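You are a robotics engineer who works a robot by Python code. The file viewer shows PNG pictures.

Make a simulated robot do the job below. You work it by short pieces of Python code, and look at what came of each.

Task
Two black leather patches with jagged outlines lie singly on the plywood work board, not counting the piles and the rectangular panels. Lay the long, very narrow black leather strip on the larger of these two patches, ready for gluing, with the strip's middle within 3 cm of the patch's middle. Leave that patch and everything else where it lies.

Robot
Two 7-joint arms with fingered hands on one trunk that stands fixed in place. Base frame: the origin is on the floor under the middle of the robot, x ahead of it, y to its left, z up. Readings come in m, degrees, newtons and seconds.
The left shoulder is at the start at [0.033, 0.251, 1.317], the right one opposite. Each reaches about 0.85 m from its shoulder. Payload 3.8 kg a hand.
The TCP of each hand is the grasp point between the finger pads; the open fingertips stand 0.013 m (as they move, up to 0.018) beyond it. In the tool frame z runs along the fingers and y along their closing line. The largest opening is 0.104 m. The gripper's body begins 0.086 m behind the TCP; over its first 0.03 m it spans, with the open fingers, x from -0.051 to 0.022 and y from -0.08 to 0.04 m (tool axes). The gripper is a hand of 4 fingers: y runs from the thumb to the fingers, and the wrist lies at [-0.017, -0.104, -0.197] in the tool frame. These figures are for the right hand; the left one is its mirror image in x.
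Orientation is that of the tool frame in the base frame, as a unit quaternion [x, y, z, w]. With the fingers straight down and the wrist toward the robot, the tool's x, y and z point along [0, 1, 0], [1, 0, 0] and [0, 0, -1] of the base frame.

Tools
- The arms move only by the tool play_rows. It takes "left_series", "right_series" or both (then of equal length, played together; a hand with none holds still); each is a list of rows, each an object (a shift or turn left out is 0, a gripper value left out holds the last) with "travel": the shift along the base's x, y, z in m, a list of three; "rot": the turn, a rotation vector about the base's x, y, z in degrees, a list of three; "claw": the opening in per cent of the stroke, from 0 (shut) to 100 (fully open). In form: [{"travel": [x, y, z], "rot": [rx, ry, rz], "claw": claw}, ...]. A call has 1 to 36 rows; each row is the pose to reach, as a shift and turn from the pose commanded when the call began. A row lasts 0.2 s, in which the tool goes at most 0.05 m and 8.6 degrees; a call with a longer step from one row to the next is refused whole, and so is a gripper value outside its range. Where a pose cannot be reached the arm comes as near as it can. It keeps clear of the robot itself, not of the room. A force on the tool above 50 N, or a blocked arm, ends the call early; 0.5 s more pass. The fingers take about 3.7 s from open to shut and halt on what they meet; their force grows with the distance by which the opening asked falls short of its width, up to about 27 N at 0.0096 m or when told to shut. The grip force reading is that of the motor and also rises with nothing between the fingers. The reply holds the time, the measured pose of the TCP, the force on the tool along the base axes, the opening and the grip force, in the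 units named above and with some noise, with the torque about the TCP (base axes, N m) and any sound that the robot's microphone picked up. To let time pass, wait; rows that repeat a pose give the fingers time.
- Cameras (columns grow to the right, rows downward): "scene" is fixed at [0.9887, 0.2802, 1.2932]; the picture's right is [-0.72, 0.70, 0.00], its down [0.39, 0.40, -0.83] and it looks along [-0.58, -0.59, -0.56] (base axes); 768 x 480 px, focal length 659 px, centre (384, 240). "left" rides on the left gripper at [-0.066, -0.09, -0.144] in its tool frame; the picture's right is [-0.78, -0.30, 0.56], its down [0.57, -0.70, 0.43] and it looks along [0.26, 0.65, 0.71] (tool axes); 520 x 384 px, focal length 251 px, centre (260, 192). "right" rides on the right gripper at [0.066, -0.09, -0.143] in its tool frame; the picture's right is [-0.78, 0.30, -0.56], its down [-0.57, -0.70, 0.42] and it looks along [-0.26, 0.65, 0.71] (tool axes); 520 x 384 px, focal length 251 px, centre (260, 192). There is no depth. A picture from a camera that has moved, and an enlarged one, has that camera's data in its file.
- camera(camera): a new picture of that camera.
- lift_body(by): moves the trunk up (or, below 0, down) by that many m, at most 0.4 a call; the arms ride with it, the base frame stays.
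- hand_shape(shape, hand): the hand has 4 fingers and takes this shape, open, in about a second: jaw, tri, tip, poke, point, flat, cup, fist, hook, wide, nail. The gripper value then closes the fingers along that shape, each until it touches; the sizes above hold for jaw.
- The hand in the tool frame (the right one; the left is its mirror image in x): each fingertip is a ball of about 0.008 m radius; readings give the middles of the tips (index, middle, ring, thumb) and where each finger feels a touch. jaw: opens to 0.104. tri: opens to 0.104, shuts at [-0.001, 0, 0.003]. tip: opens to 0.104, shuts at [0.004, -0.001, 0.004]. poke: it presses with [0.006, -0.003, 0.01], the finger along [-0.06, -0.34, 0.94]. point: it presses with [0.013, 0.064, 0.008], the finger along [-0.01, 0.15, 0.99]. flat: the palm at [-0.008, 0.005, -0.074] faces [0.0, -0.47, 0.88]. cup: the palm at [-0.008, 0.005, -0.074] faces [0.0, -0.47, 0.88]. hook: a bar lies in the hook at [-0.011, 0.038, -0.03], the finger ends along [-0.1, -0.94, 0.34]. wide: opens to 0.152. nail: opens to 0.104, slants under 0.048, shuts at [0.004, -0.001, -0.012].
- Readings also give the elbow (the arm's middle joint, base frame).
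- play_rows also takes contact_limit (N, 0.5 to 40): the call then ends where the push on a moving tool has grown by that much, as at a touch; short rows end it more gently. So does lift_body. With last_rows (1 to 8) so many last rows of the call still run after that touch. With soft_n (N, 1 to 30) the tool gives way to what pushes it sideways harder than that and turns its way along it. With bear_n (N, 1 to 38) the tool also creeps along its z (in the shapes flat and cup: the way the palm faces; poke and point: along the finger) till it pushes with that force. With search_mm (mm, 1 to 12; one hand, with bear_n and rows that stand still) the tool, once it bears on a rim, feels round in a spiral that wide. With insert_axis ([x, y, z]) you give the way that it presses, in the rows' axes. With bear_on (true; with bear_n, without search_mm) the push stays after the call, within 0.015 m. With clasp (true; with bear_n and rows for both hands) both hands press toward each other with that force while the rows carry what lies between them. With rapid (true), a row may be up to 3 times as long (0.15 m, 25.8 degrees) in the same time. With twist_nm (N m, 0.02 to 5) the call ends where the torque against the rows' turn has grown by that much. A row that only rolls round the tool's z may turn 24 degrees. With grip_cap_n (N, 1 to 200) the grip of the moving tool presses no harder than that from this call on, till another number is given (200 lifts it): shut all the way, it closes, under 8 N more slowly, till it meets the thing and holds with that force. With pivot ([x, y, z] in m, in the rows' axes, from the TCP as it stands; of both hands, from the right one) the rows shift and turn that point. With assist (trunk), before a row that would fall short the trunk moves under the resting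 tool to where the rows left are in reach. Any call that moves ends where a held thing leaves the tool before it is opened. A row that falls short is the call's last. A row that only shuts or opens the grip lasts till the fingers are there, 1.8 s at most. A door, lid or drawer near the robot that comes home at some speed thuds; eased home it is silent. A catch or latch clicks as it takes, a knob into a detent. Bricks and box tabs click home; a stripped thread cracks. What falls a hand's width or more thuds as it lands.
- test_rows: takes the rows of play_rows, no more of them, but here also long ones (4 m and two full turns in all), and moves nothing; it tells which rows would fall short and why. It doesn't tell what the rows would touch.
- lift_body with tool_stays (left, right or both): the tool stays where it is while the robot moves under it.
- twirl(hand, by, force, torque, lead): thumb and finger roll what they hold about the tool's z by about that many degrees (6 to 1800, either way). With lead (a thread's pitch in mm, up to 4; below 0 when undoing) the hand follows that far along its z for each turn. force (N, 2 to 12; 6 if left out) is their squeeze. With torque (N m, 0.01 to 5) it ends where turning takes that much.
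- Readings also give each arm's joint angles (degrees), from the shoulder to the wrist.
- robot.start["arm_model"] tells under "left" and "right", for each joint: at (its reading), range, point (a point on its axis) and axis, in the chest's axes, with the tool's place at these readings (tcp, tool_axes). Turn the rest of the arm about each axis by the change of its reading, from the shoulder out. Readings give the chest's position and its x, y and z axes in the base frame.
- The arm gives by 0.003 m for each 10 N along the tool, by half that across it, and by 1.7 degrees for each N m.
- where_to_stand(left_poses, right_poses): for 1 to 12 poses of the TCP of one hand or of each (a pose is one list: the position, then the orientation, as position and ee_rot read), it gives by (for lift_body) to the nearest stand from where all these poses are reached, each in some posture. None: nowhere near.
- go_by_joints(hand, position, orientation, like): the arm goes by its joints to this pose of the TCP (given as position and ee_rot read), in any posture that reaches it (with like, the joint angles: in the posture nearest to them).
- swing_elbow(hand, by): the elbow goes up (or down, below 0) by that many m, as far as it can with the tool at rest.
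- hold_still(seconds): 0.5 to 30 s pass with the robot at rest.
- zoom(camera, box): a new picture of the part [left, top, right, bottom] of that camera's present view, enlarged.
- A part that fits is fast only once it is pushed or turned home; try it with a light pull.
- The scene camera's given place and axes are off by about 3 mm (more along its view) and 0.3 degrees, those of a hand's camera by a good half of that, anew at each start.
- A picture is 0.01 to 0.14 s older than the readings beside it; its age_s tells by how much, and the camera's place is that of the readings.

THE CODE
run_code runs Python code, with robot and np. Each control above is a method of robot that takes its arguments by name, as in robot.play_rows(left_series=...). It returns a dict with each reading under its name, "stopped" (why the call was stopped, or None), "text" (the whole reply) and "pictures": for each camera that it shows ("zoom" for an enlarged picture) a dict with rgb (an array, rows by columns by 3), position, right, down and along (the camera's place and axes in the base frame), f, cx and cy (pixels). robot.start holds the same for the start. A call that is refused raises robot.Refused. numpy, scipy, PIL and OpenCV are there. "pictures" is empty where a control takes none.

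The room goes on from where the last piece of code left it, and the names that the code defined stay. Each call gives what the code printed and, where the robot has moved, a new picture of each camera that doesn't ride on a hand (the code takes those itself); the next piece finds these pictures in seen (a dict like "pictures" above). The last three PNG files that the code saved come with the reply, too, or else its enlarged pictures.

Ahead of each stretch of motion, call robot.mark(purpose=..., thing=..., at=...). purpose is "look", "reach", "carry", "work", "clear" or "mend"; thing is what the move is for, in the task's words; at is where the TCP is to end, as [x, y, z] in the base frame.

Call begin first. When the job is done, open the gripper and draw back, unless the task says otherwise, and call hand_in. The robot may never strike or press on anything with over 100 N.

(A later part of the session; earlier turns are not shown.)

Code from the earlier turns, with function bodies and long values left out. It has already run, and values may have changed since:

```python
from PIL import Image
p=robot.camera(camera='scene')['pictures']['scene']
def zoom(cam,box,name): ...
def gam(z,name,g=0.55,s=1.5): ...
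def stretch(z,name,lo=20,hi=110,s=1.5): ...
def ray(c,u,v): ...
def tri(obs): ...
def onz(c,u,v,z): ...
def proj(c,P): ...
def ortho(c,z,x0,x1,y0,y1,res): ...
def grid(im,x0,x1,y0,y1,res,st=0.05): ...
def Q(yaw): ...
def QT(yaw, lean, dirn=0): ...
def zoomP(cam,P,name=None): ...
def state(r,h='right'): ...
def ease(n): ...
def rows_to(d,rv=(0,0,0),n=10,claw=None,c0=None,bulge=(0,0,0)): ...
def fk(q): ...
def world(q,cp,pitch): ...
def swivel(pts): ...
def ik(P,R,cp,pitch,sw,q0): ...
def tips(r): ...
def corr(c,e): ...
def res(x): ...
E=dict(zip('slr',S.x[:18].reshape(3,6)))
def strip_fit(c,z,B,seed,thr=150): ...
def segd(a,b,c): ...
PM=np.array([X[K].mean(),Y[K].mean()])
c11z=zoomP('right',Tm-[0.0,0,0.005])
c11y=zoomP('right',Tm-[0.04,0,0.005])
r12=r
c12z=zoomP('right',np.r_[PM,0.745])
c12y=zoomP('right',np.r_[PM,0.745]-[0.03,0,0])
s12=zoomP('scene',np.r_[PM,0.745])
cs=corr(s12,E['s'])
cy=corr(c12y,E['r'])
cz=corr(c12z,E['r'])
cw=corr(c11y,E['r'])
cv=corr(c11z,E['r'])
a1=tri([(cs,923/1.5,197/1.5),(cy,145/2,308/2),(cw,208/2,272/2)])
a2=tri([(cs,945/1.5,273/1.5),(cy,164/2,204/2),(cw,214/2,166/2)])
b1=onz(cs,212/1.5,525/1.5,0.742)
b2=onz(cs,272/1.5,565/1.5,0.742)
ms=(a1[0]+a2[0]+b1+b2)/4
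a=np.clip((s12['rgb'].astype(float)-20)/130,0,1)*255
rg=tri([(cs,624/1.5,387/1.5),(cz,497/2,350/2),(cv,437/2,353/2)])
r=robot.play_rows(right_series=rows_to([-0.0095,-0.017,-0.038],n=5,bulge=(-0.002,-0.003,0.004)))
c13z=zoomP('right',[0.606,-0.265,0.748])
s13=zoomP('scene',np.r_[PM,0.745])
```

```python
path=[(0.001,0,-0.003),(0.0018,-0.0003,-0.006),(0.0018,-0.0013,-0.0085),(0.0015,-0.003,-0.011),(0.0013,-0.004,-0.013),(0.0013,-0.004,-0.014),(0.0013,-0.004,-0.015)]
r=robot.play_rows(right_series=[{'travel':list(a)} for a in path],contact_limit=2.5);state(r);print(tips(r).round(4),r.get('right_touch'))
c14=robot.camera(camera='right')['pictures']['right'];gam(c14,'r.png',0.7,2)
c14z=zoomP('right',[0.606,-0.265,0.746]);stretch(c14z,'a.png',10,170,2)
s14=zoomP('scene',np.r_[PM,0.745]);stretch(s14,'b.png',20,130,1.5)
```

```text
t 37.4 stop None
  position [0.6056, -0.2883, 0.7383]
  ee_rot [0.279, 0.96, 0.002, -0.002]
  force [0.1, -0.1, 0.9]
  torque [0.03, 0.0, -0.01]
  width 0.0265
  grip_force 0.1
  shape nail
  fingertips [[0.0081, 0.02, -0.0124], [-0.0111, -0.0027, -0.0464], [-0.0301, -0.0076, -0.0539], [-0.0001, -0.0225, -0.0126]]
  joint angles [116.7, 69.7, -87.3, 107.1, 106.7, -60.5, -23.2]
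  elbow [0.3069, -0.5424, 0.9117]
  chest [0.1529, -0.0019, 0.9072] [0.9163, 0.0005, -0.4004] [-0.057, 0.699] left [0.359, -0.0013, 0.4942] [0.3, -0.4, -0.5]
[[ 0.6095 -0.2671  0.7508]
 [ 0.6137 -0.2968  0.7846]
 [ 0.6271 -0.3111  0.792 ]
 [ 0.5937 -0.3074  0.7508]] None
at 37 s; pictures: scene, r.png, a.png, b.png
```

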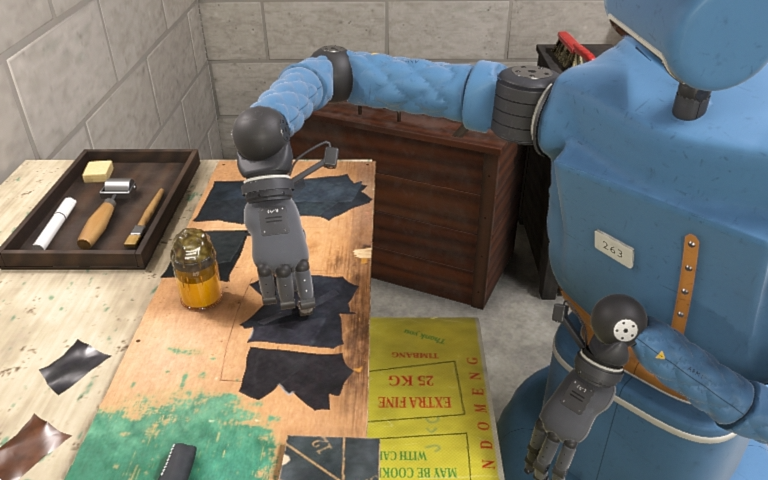

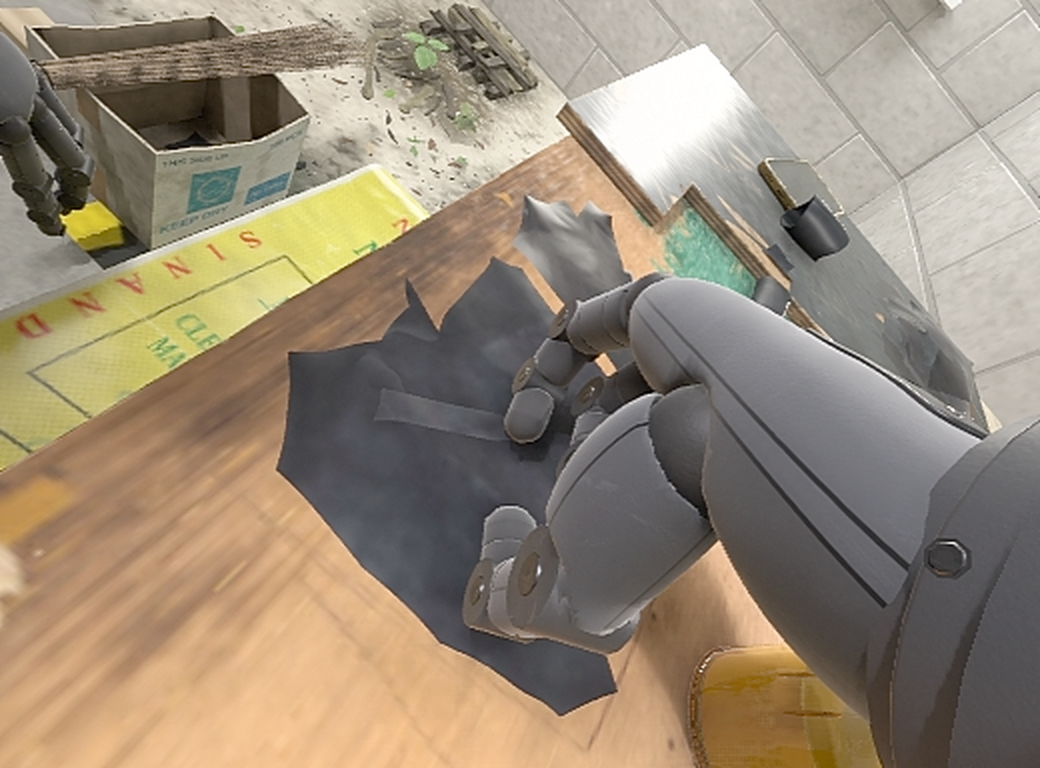

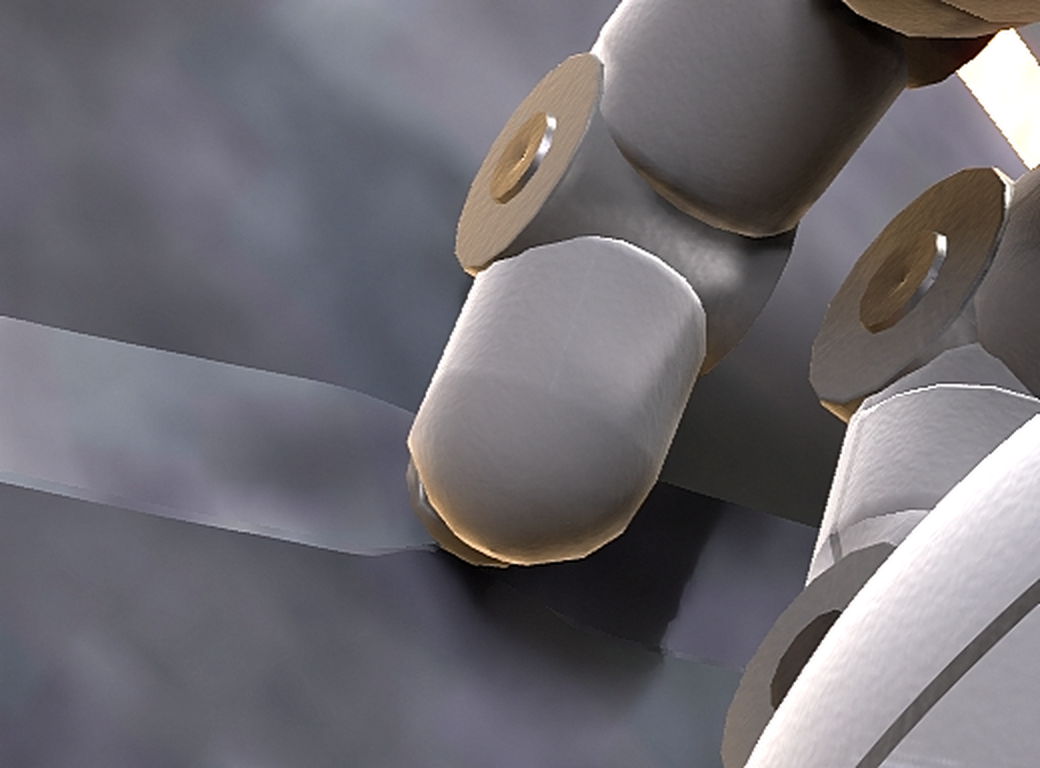

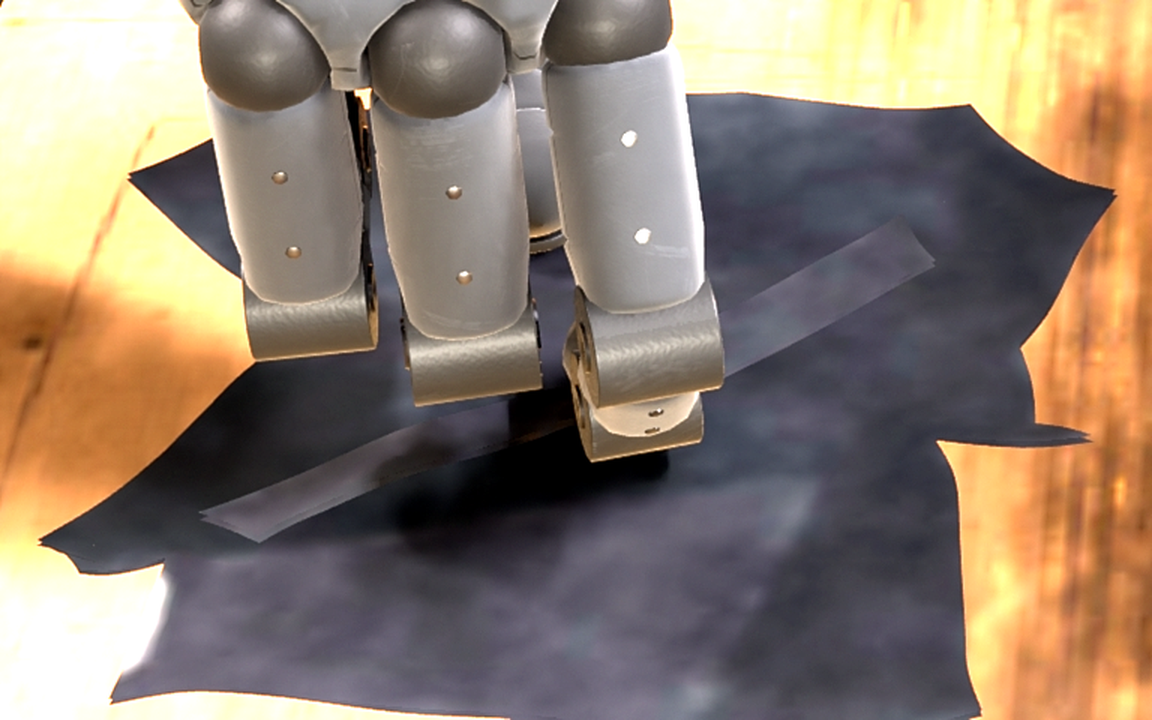

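```python
robot.mark(purpose='clear',thing='long, very narrow black leather strip',at=[0.603,-0.289,0.80])
r=robot.play_rows(right_series=rows_to([0.001,0.001,0.06],n=6));state(r)
r15=r
c15z=zoomP('right',np.r_[PM,0.745]);stretch(c15z,'a.png',10,170,2)
c15y=zoomP('right',np.r_[PM,0.745]-[0.03,0,0]);stretch(c15y,'r.png',10,170,2)
s15=zoomP('scene',np.r_[PM,0.745]);stretch(s15,'b.png',20,130,1.5)
```

```text
t 38.9 stop None
  position [0.6076, -0.2883, 0.7981]
  ee_rot [0.279, 0.96, 0.001, -0.002]
  force [-1.0, 0.2, 0.1]
  torque [-0.02, -0.01, -0.01]
  width 0.0265
  grip_force 0.0
  shape nail
  fingertips [[0.0081, 0.02, -0.0124], [-0.0111, -0.0027, -0.0464], [-0.0301, -0.0076, -0.0539], [-0.0001, -0.0225, -0.0126]]
  joint angles [121.4, 67.7, -82.7, 104.4, 109.7, -68.5, -21.0]
  elbow [0.3171, -0.5368, 0.9222]
  chest [0.153, -0.0018, 0.9072] [0.9163, 0.0005, -0.4004] [-0.057, 0.699] left [0.359, -0.0013, 0.4942] [0.7, -1.0, -0.5]
at 39 s; pictures: scene, a.png, r.png, b.png
```

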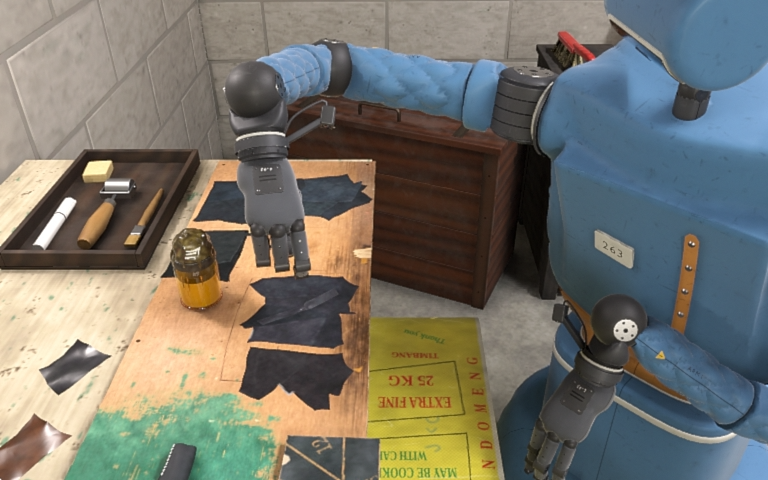

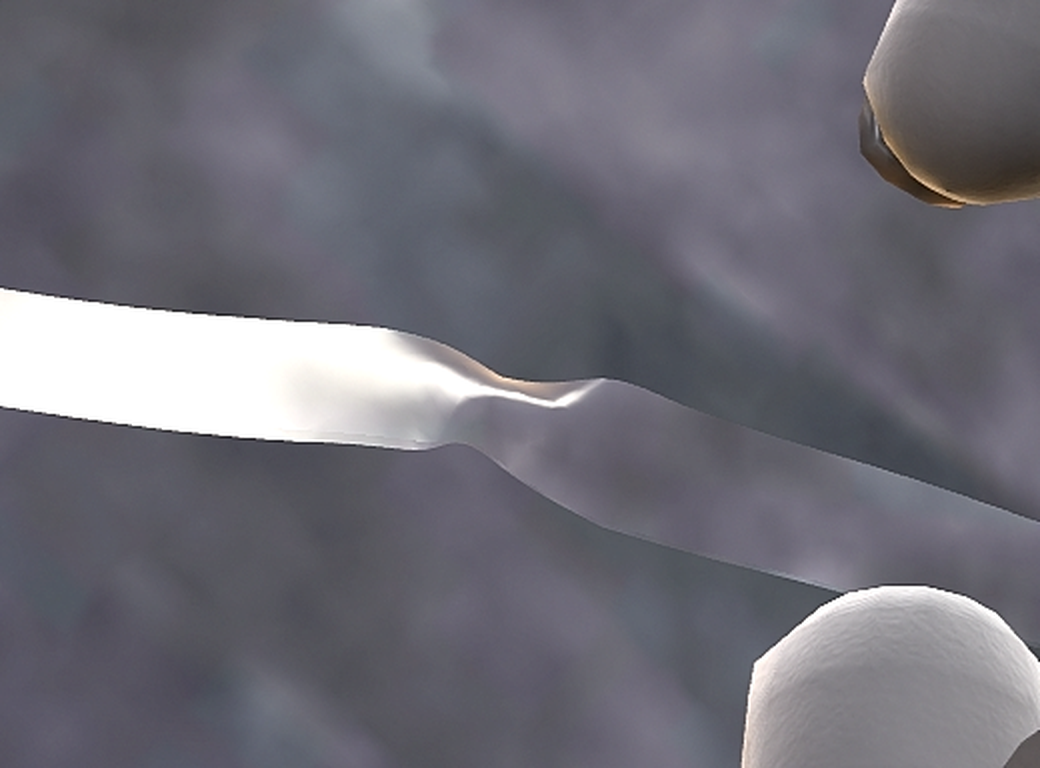

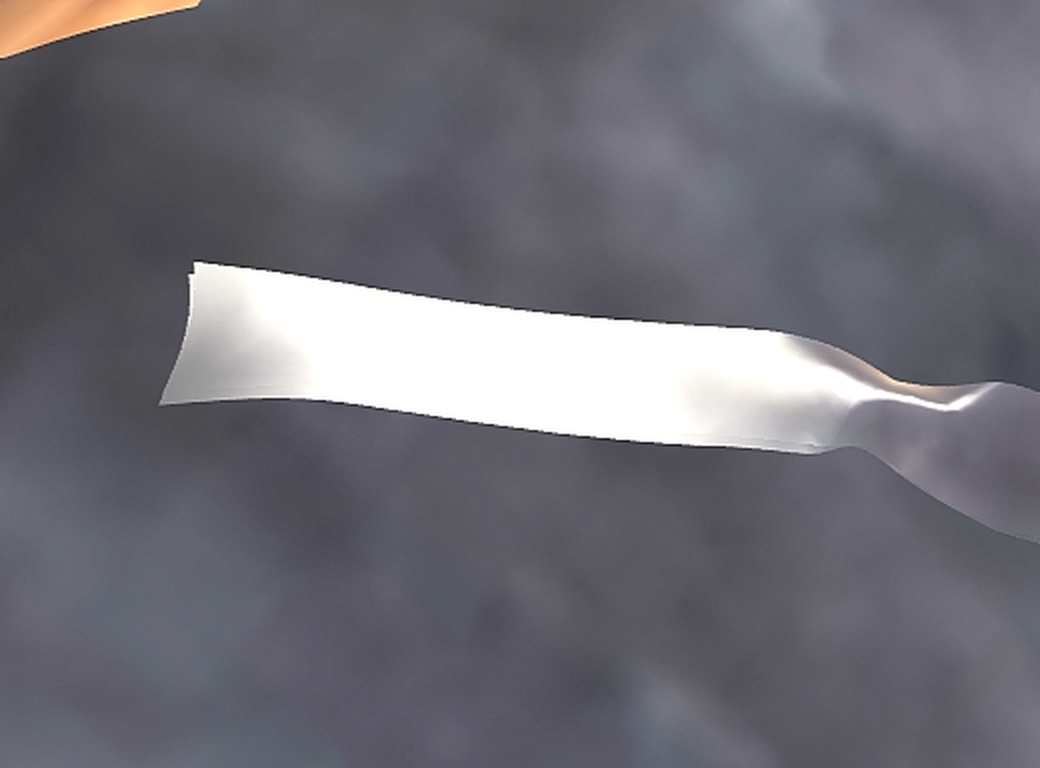

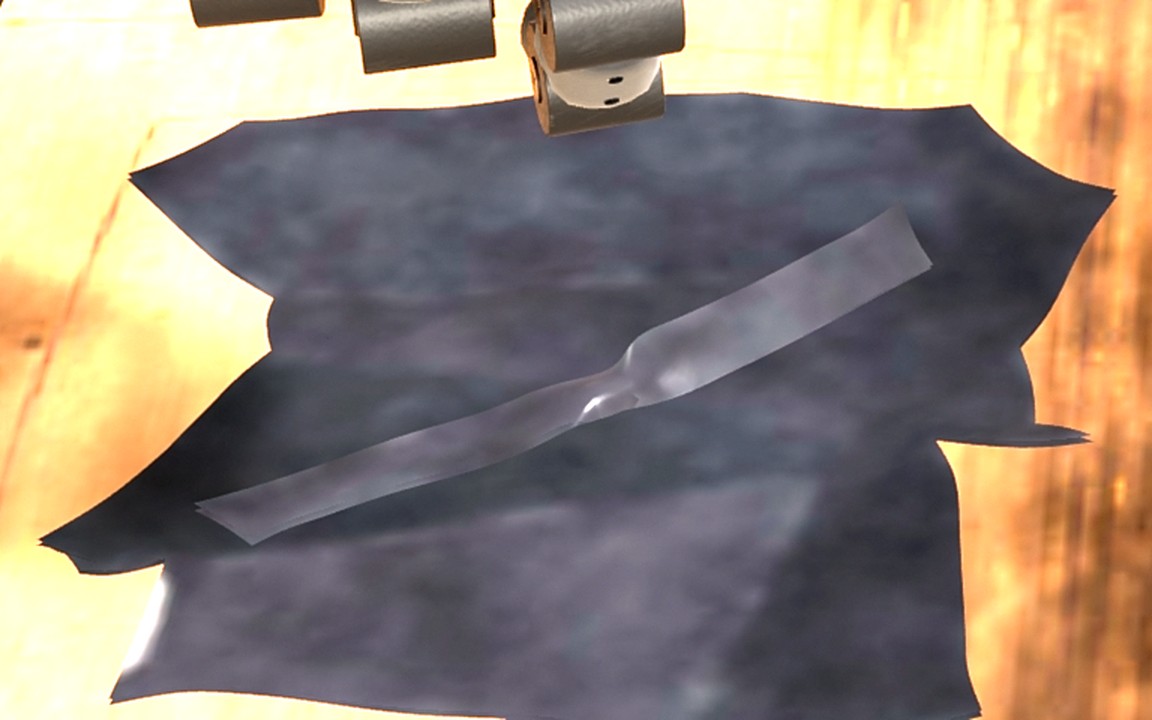

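```python
cs=corr(s15,E['s']);cy=corr(c15y,E['r']);cz=corr(c15z,E['r'])
a1=tri([(cs,900/1.5,204/1.5),(cy,161/2,401/2)]);a2=tri([(cs,932/1.5,265/1.5),(cy,195/2,262/2)]);print(a1,a2)
print('shoulder thumb',tri([(cs,640/1.5,335/1.5),(cz,425/2,443/2)]),'index',tri([(cs,660/1.5,403/1.5),(cz,392/2,328/2)]))
b1=onz(cs,195/1.5,504/1.5,0.743);b2=onz(cs,251/1.5,543/1.5,0.743)
ms=(a1[0]+a2[0]+b1+b2)/4;print('strip middle',ms,'off',np.linalg.norm(ms[:2]-PM),'len',np.linalg.norm(a1[0]+a2[0]-b1-b2)/2)
rows=rows_to([-0.04,-0.005,0.11],(0,0,-15),10,100,25)
print(robot.test_rows(right_series=rows)['text'])
```

```text
(array([ 0.55360208, -0.26730763,  0.74594159]), [0.7, 0.7]) (array([ 0.5568532 , -0.25643461,  0.74237828]), [0.6, 0.6])
shoulder thumb (array([ 0.60033531, -0.27053844,  0.74598235]), [0.6, 0.6]) index (array([ 0.60271815, -0.26086337,  0.74020436]), [1.1, 1.1])
strip middle [ 0.61031082 -0.27170371  0.74357997] off 0.0043413720816021335 len 0.11191376640798512
every row is in reach
right fingertips at the last pose, as now bent (base frame): [[0.574, -0.273, 0.919], [0.571, -0.303, 0.953], [0.581, -0.32, 0.961], [0.55, -0.308, 0.92]]
at 39 s; pictures: scene
```

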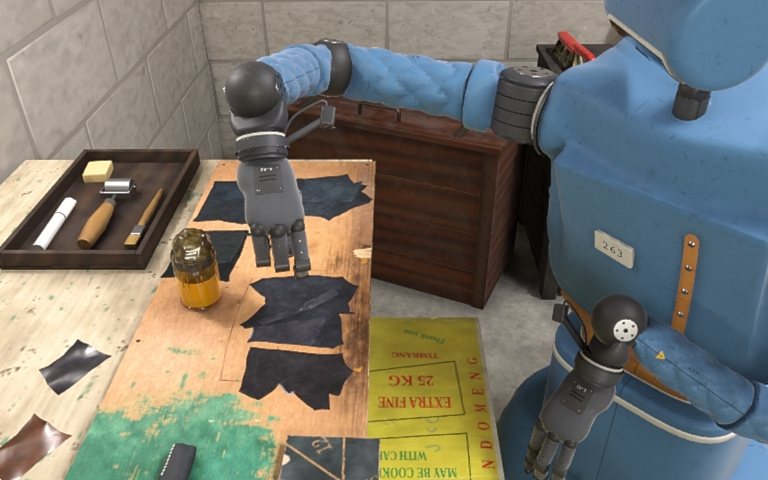

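```python
robot.mark(purpose='clear',thing='long, very narrow black leather strip',at=[0.568,-0.293,0.908])
r=robot.play_rows(right_series=rows_to([-0.04,-0.005,0.11],(0,0,0),10,100,25));state(r)
pf=robot.camera(camera='scene')['pictures']['scene']
Image.fromarray(np.hstack([p['rgb'][130:,:520],pf['rgb'][130:,:520]])).resize((1768,595),Image.LANCZOS).save('a.png')
s16=zoomP('scene',np.r_[PM,0.745]);gam(s16,'b.png',0.65,1.5)
cf=robot.camera(camera='right')['pictures']['right'];gam(cf,'r.png',0.8,2)
```

```text
t 41.3 stop None
  position [0.5669, -0.2929, 0.9076]
  ee_rot [0.279, 0.96, 0.002, -0.001]
  force [-0.1, 0.3, 0.5]
  torque [-0.03, 0.01, -0.02]
  width 0.0921
  grip_force 0.0
  shape nail
  fingertips [[0.0124, 0.0579, 0.0023], [-0.0111, -0.0027, -0.0464], [-0.0301, -0.0076, -0.0539], [-0.0001, -0.0592, 0.0011]]
  joint angles [133.7, 67.3, -77.1, 103.2, 116.6, -82.5, -14.8]
  elbow [0.3096, -0.5366, 0.9552]
  chest [0.1531, -0.0019, 0.9069] [0.9161, 0.0005, -0.4009] [-0.057, 0.699] left [0.359, -0.0014, 0.4942] [-0.9, -0.1, -0.4]
at 42 s; pictures: scene, a.png, b.png, r.png
```

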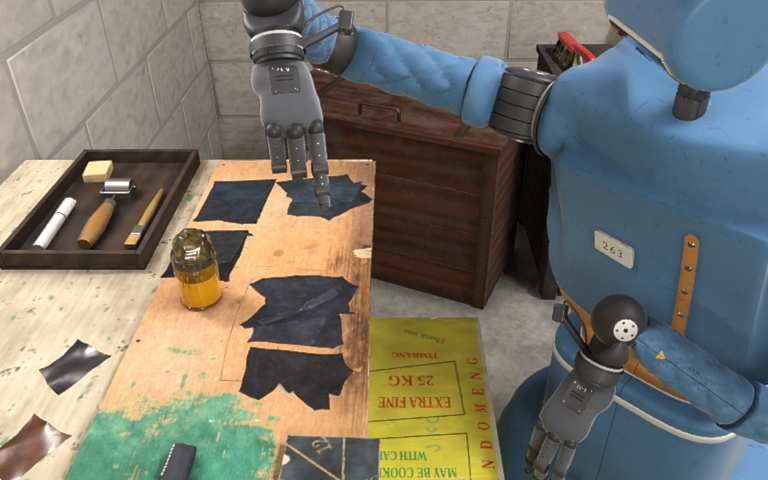

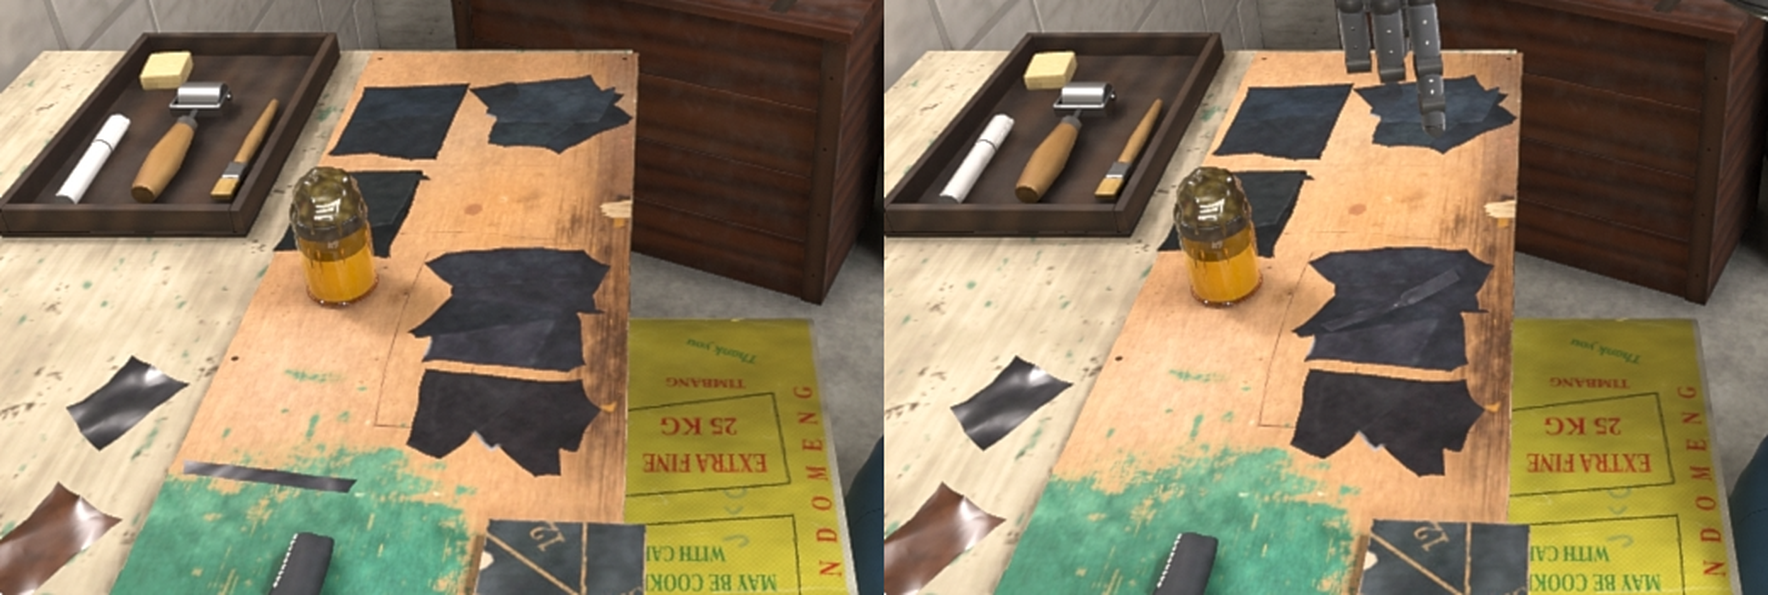

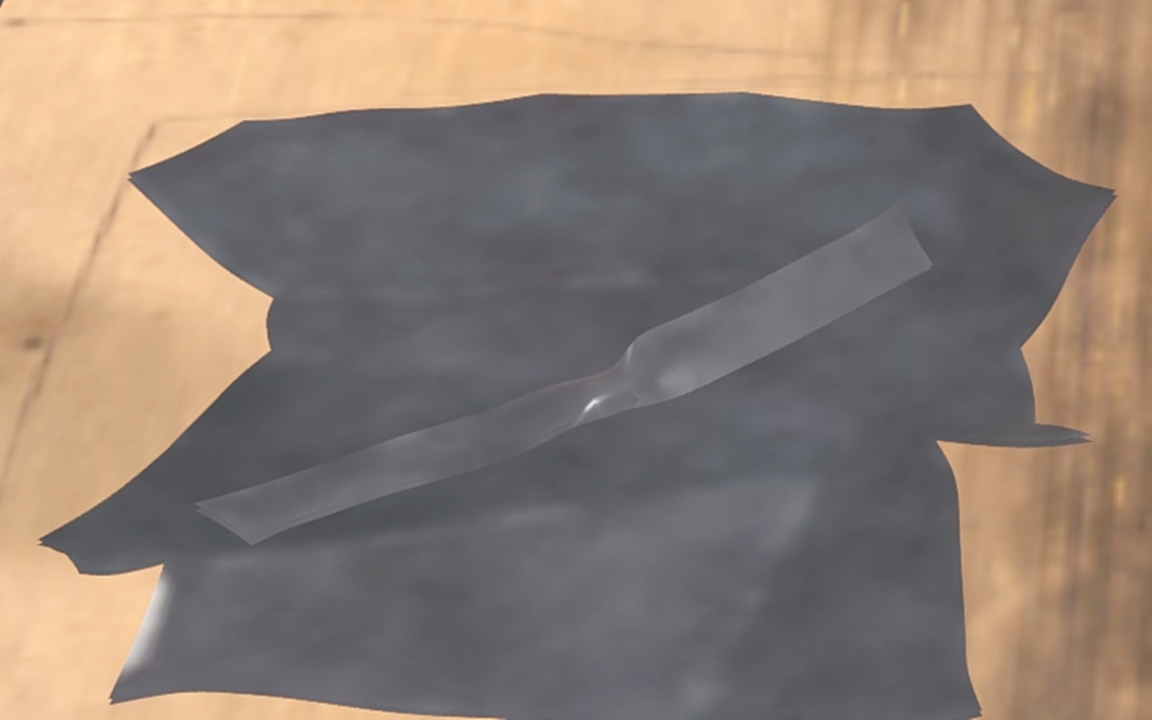

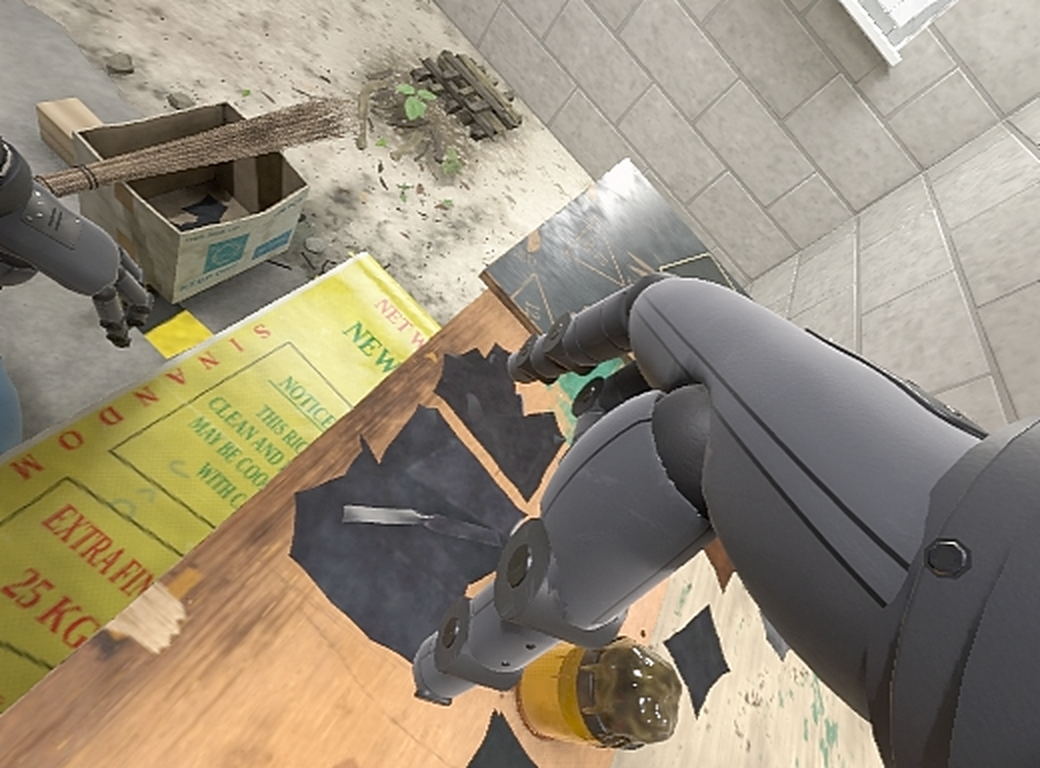

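Request:
hand_in()

```text
Handed in.
```

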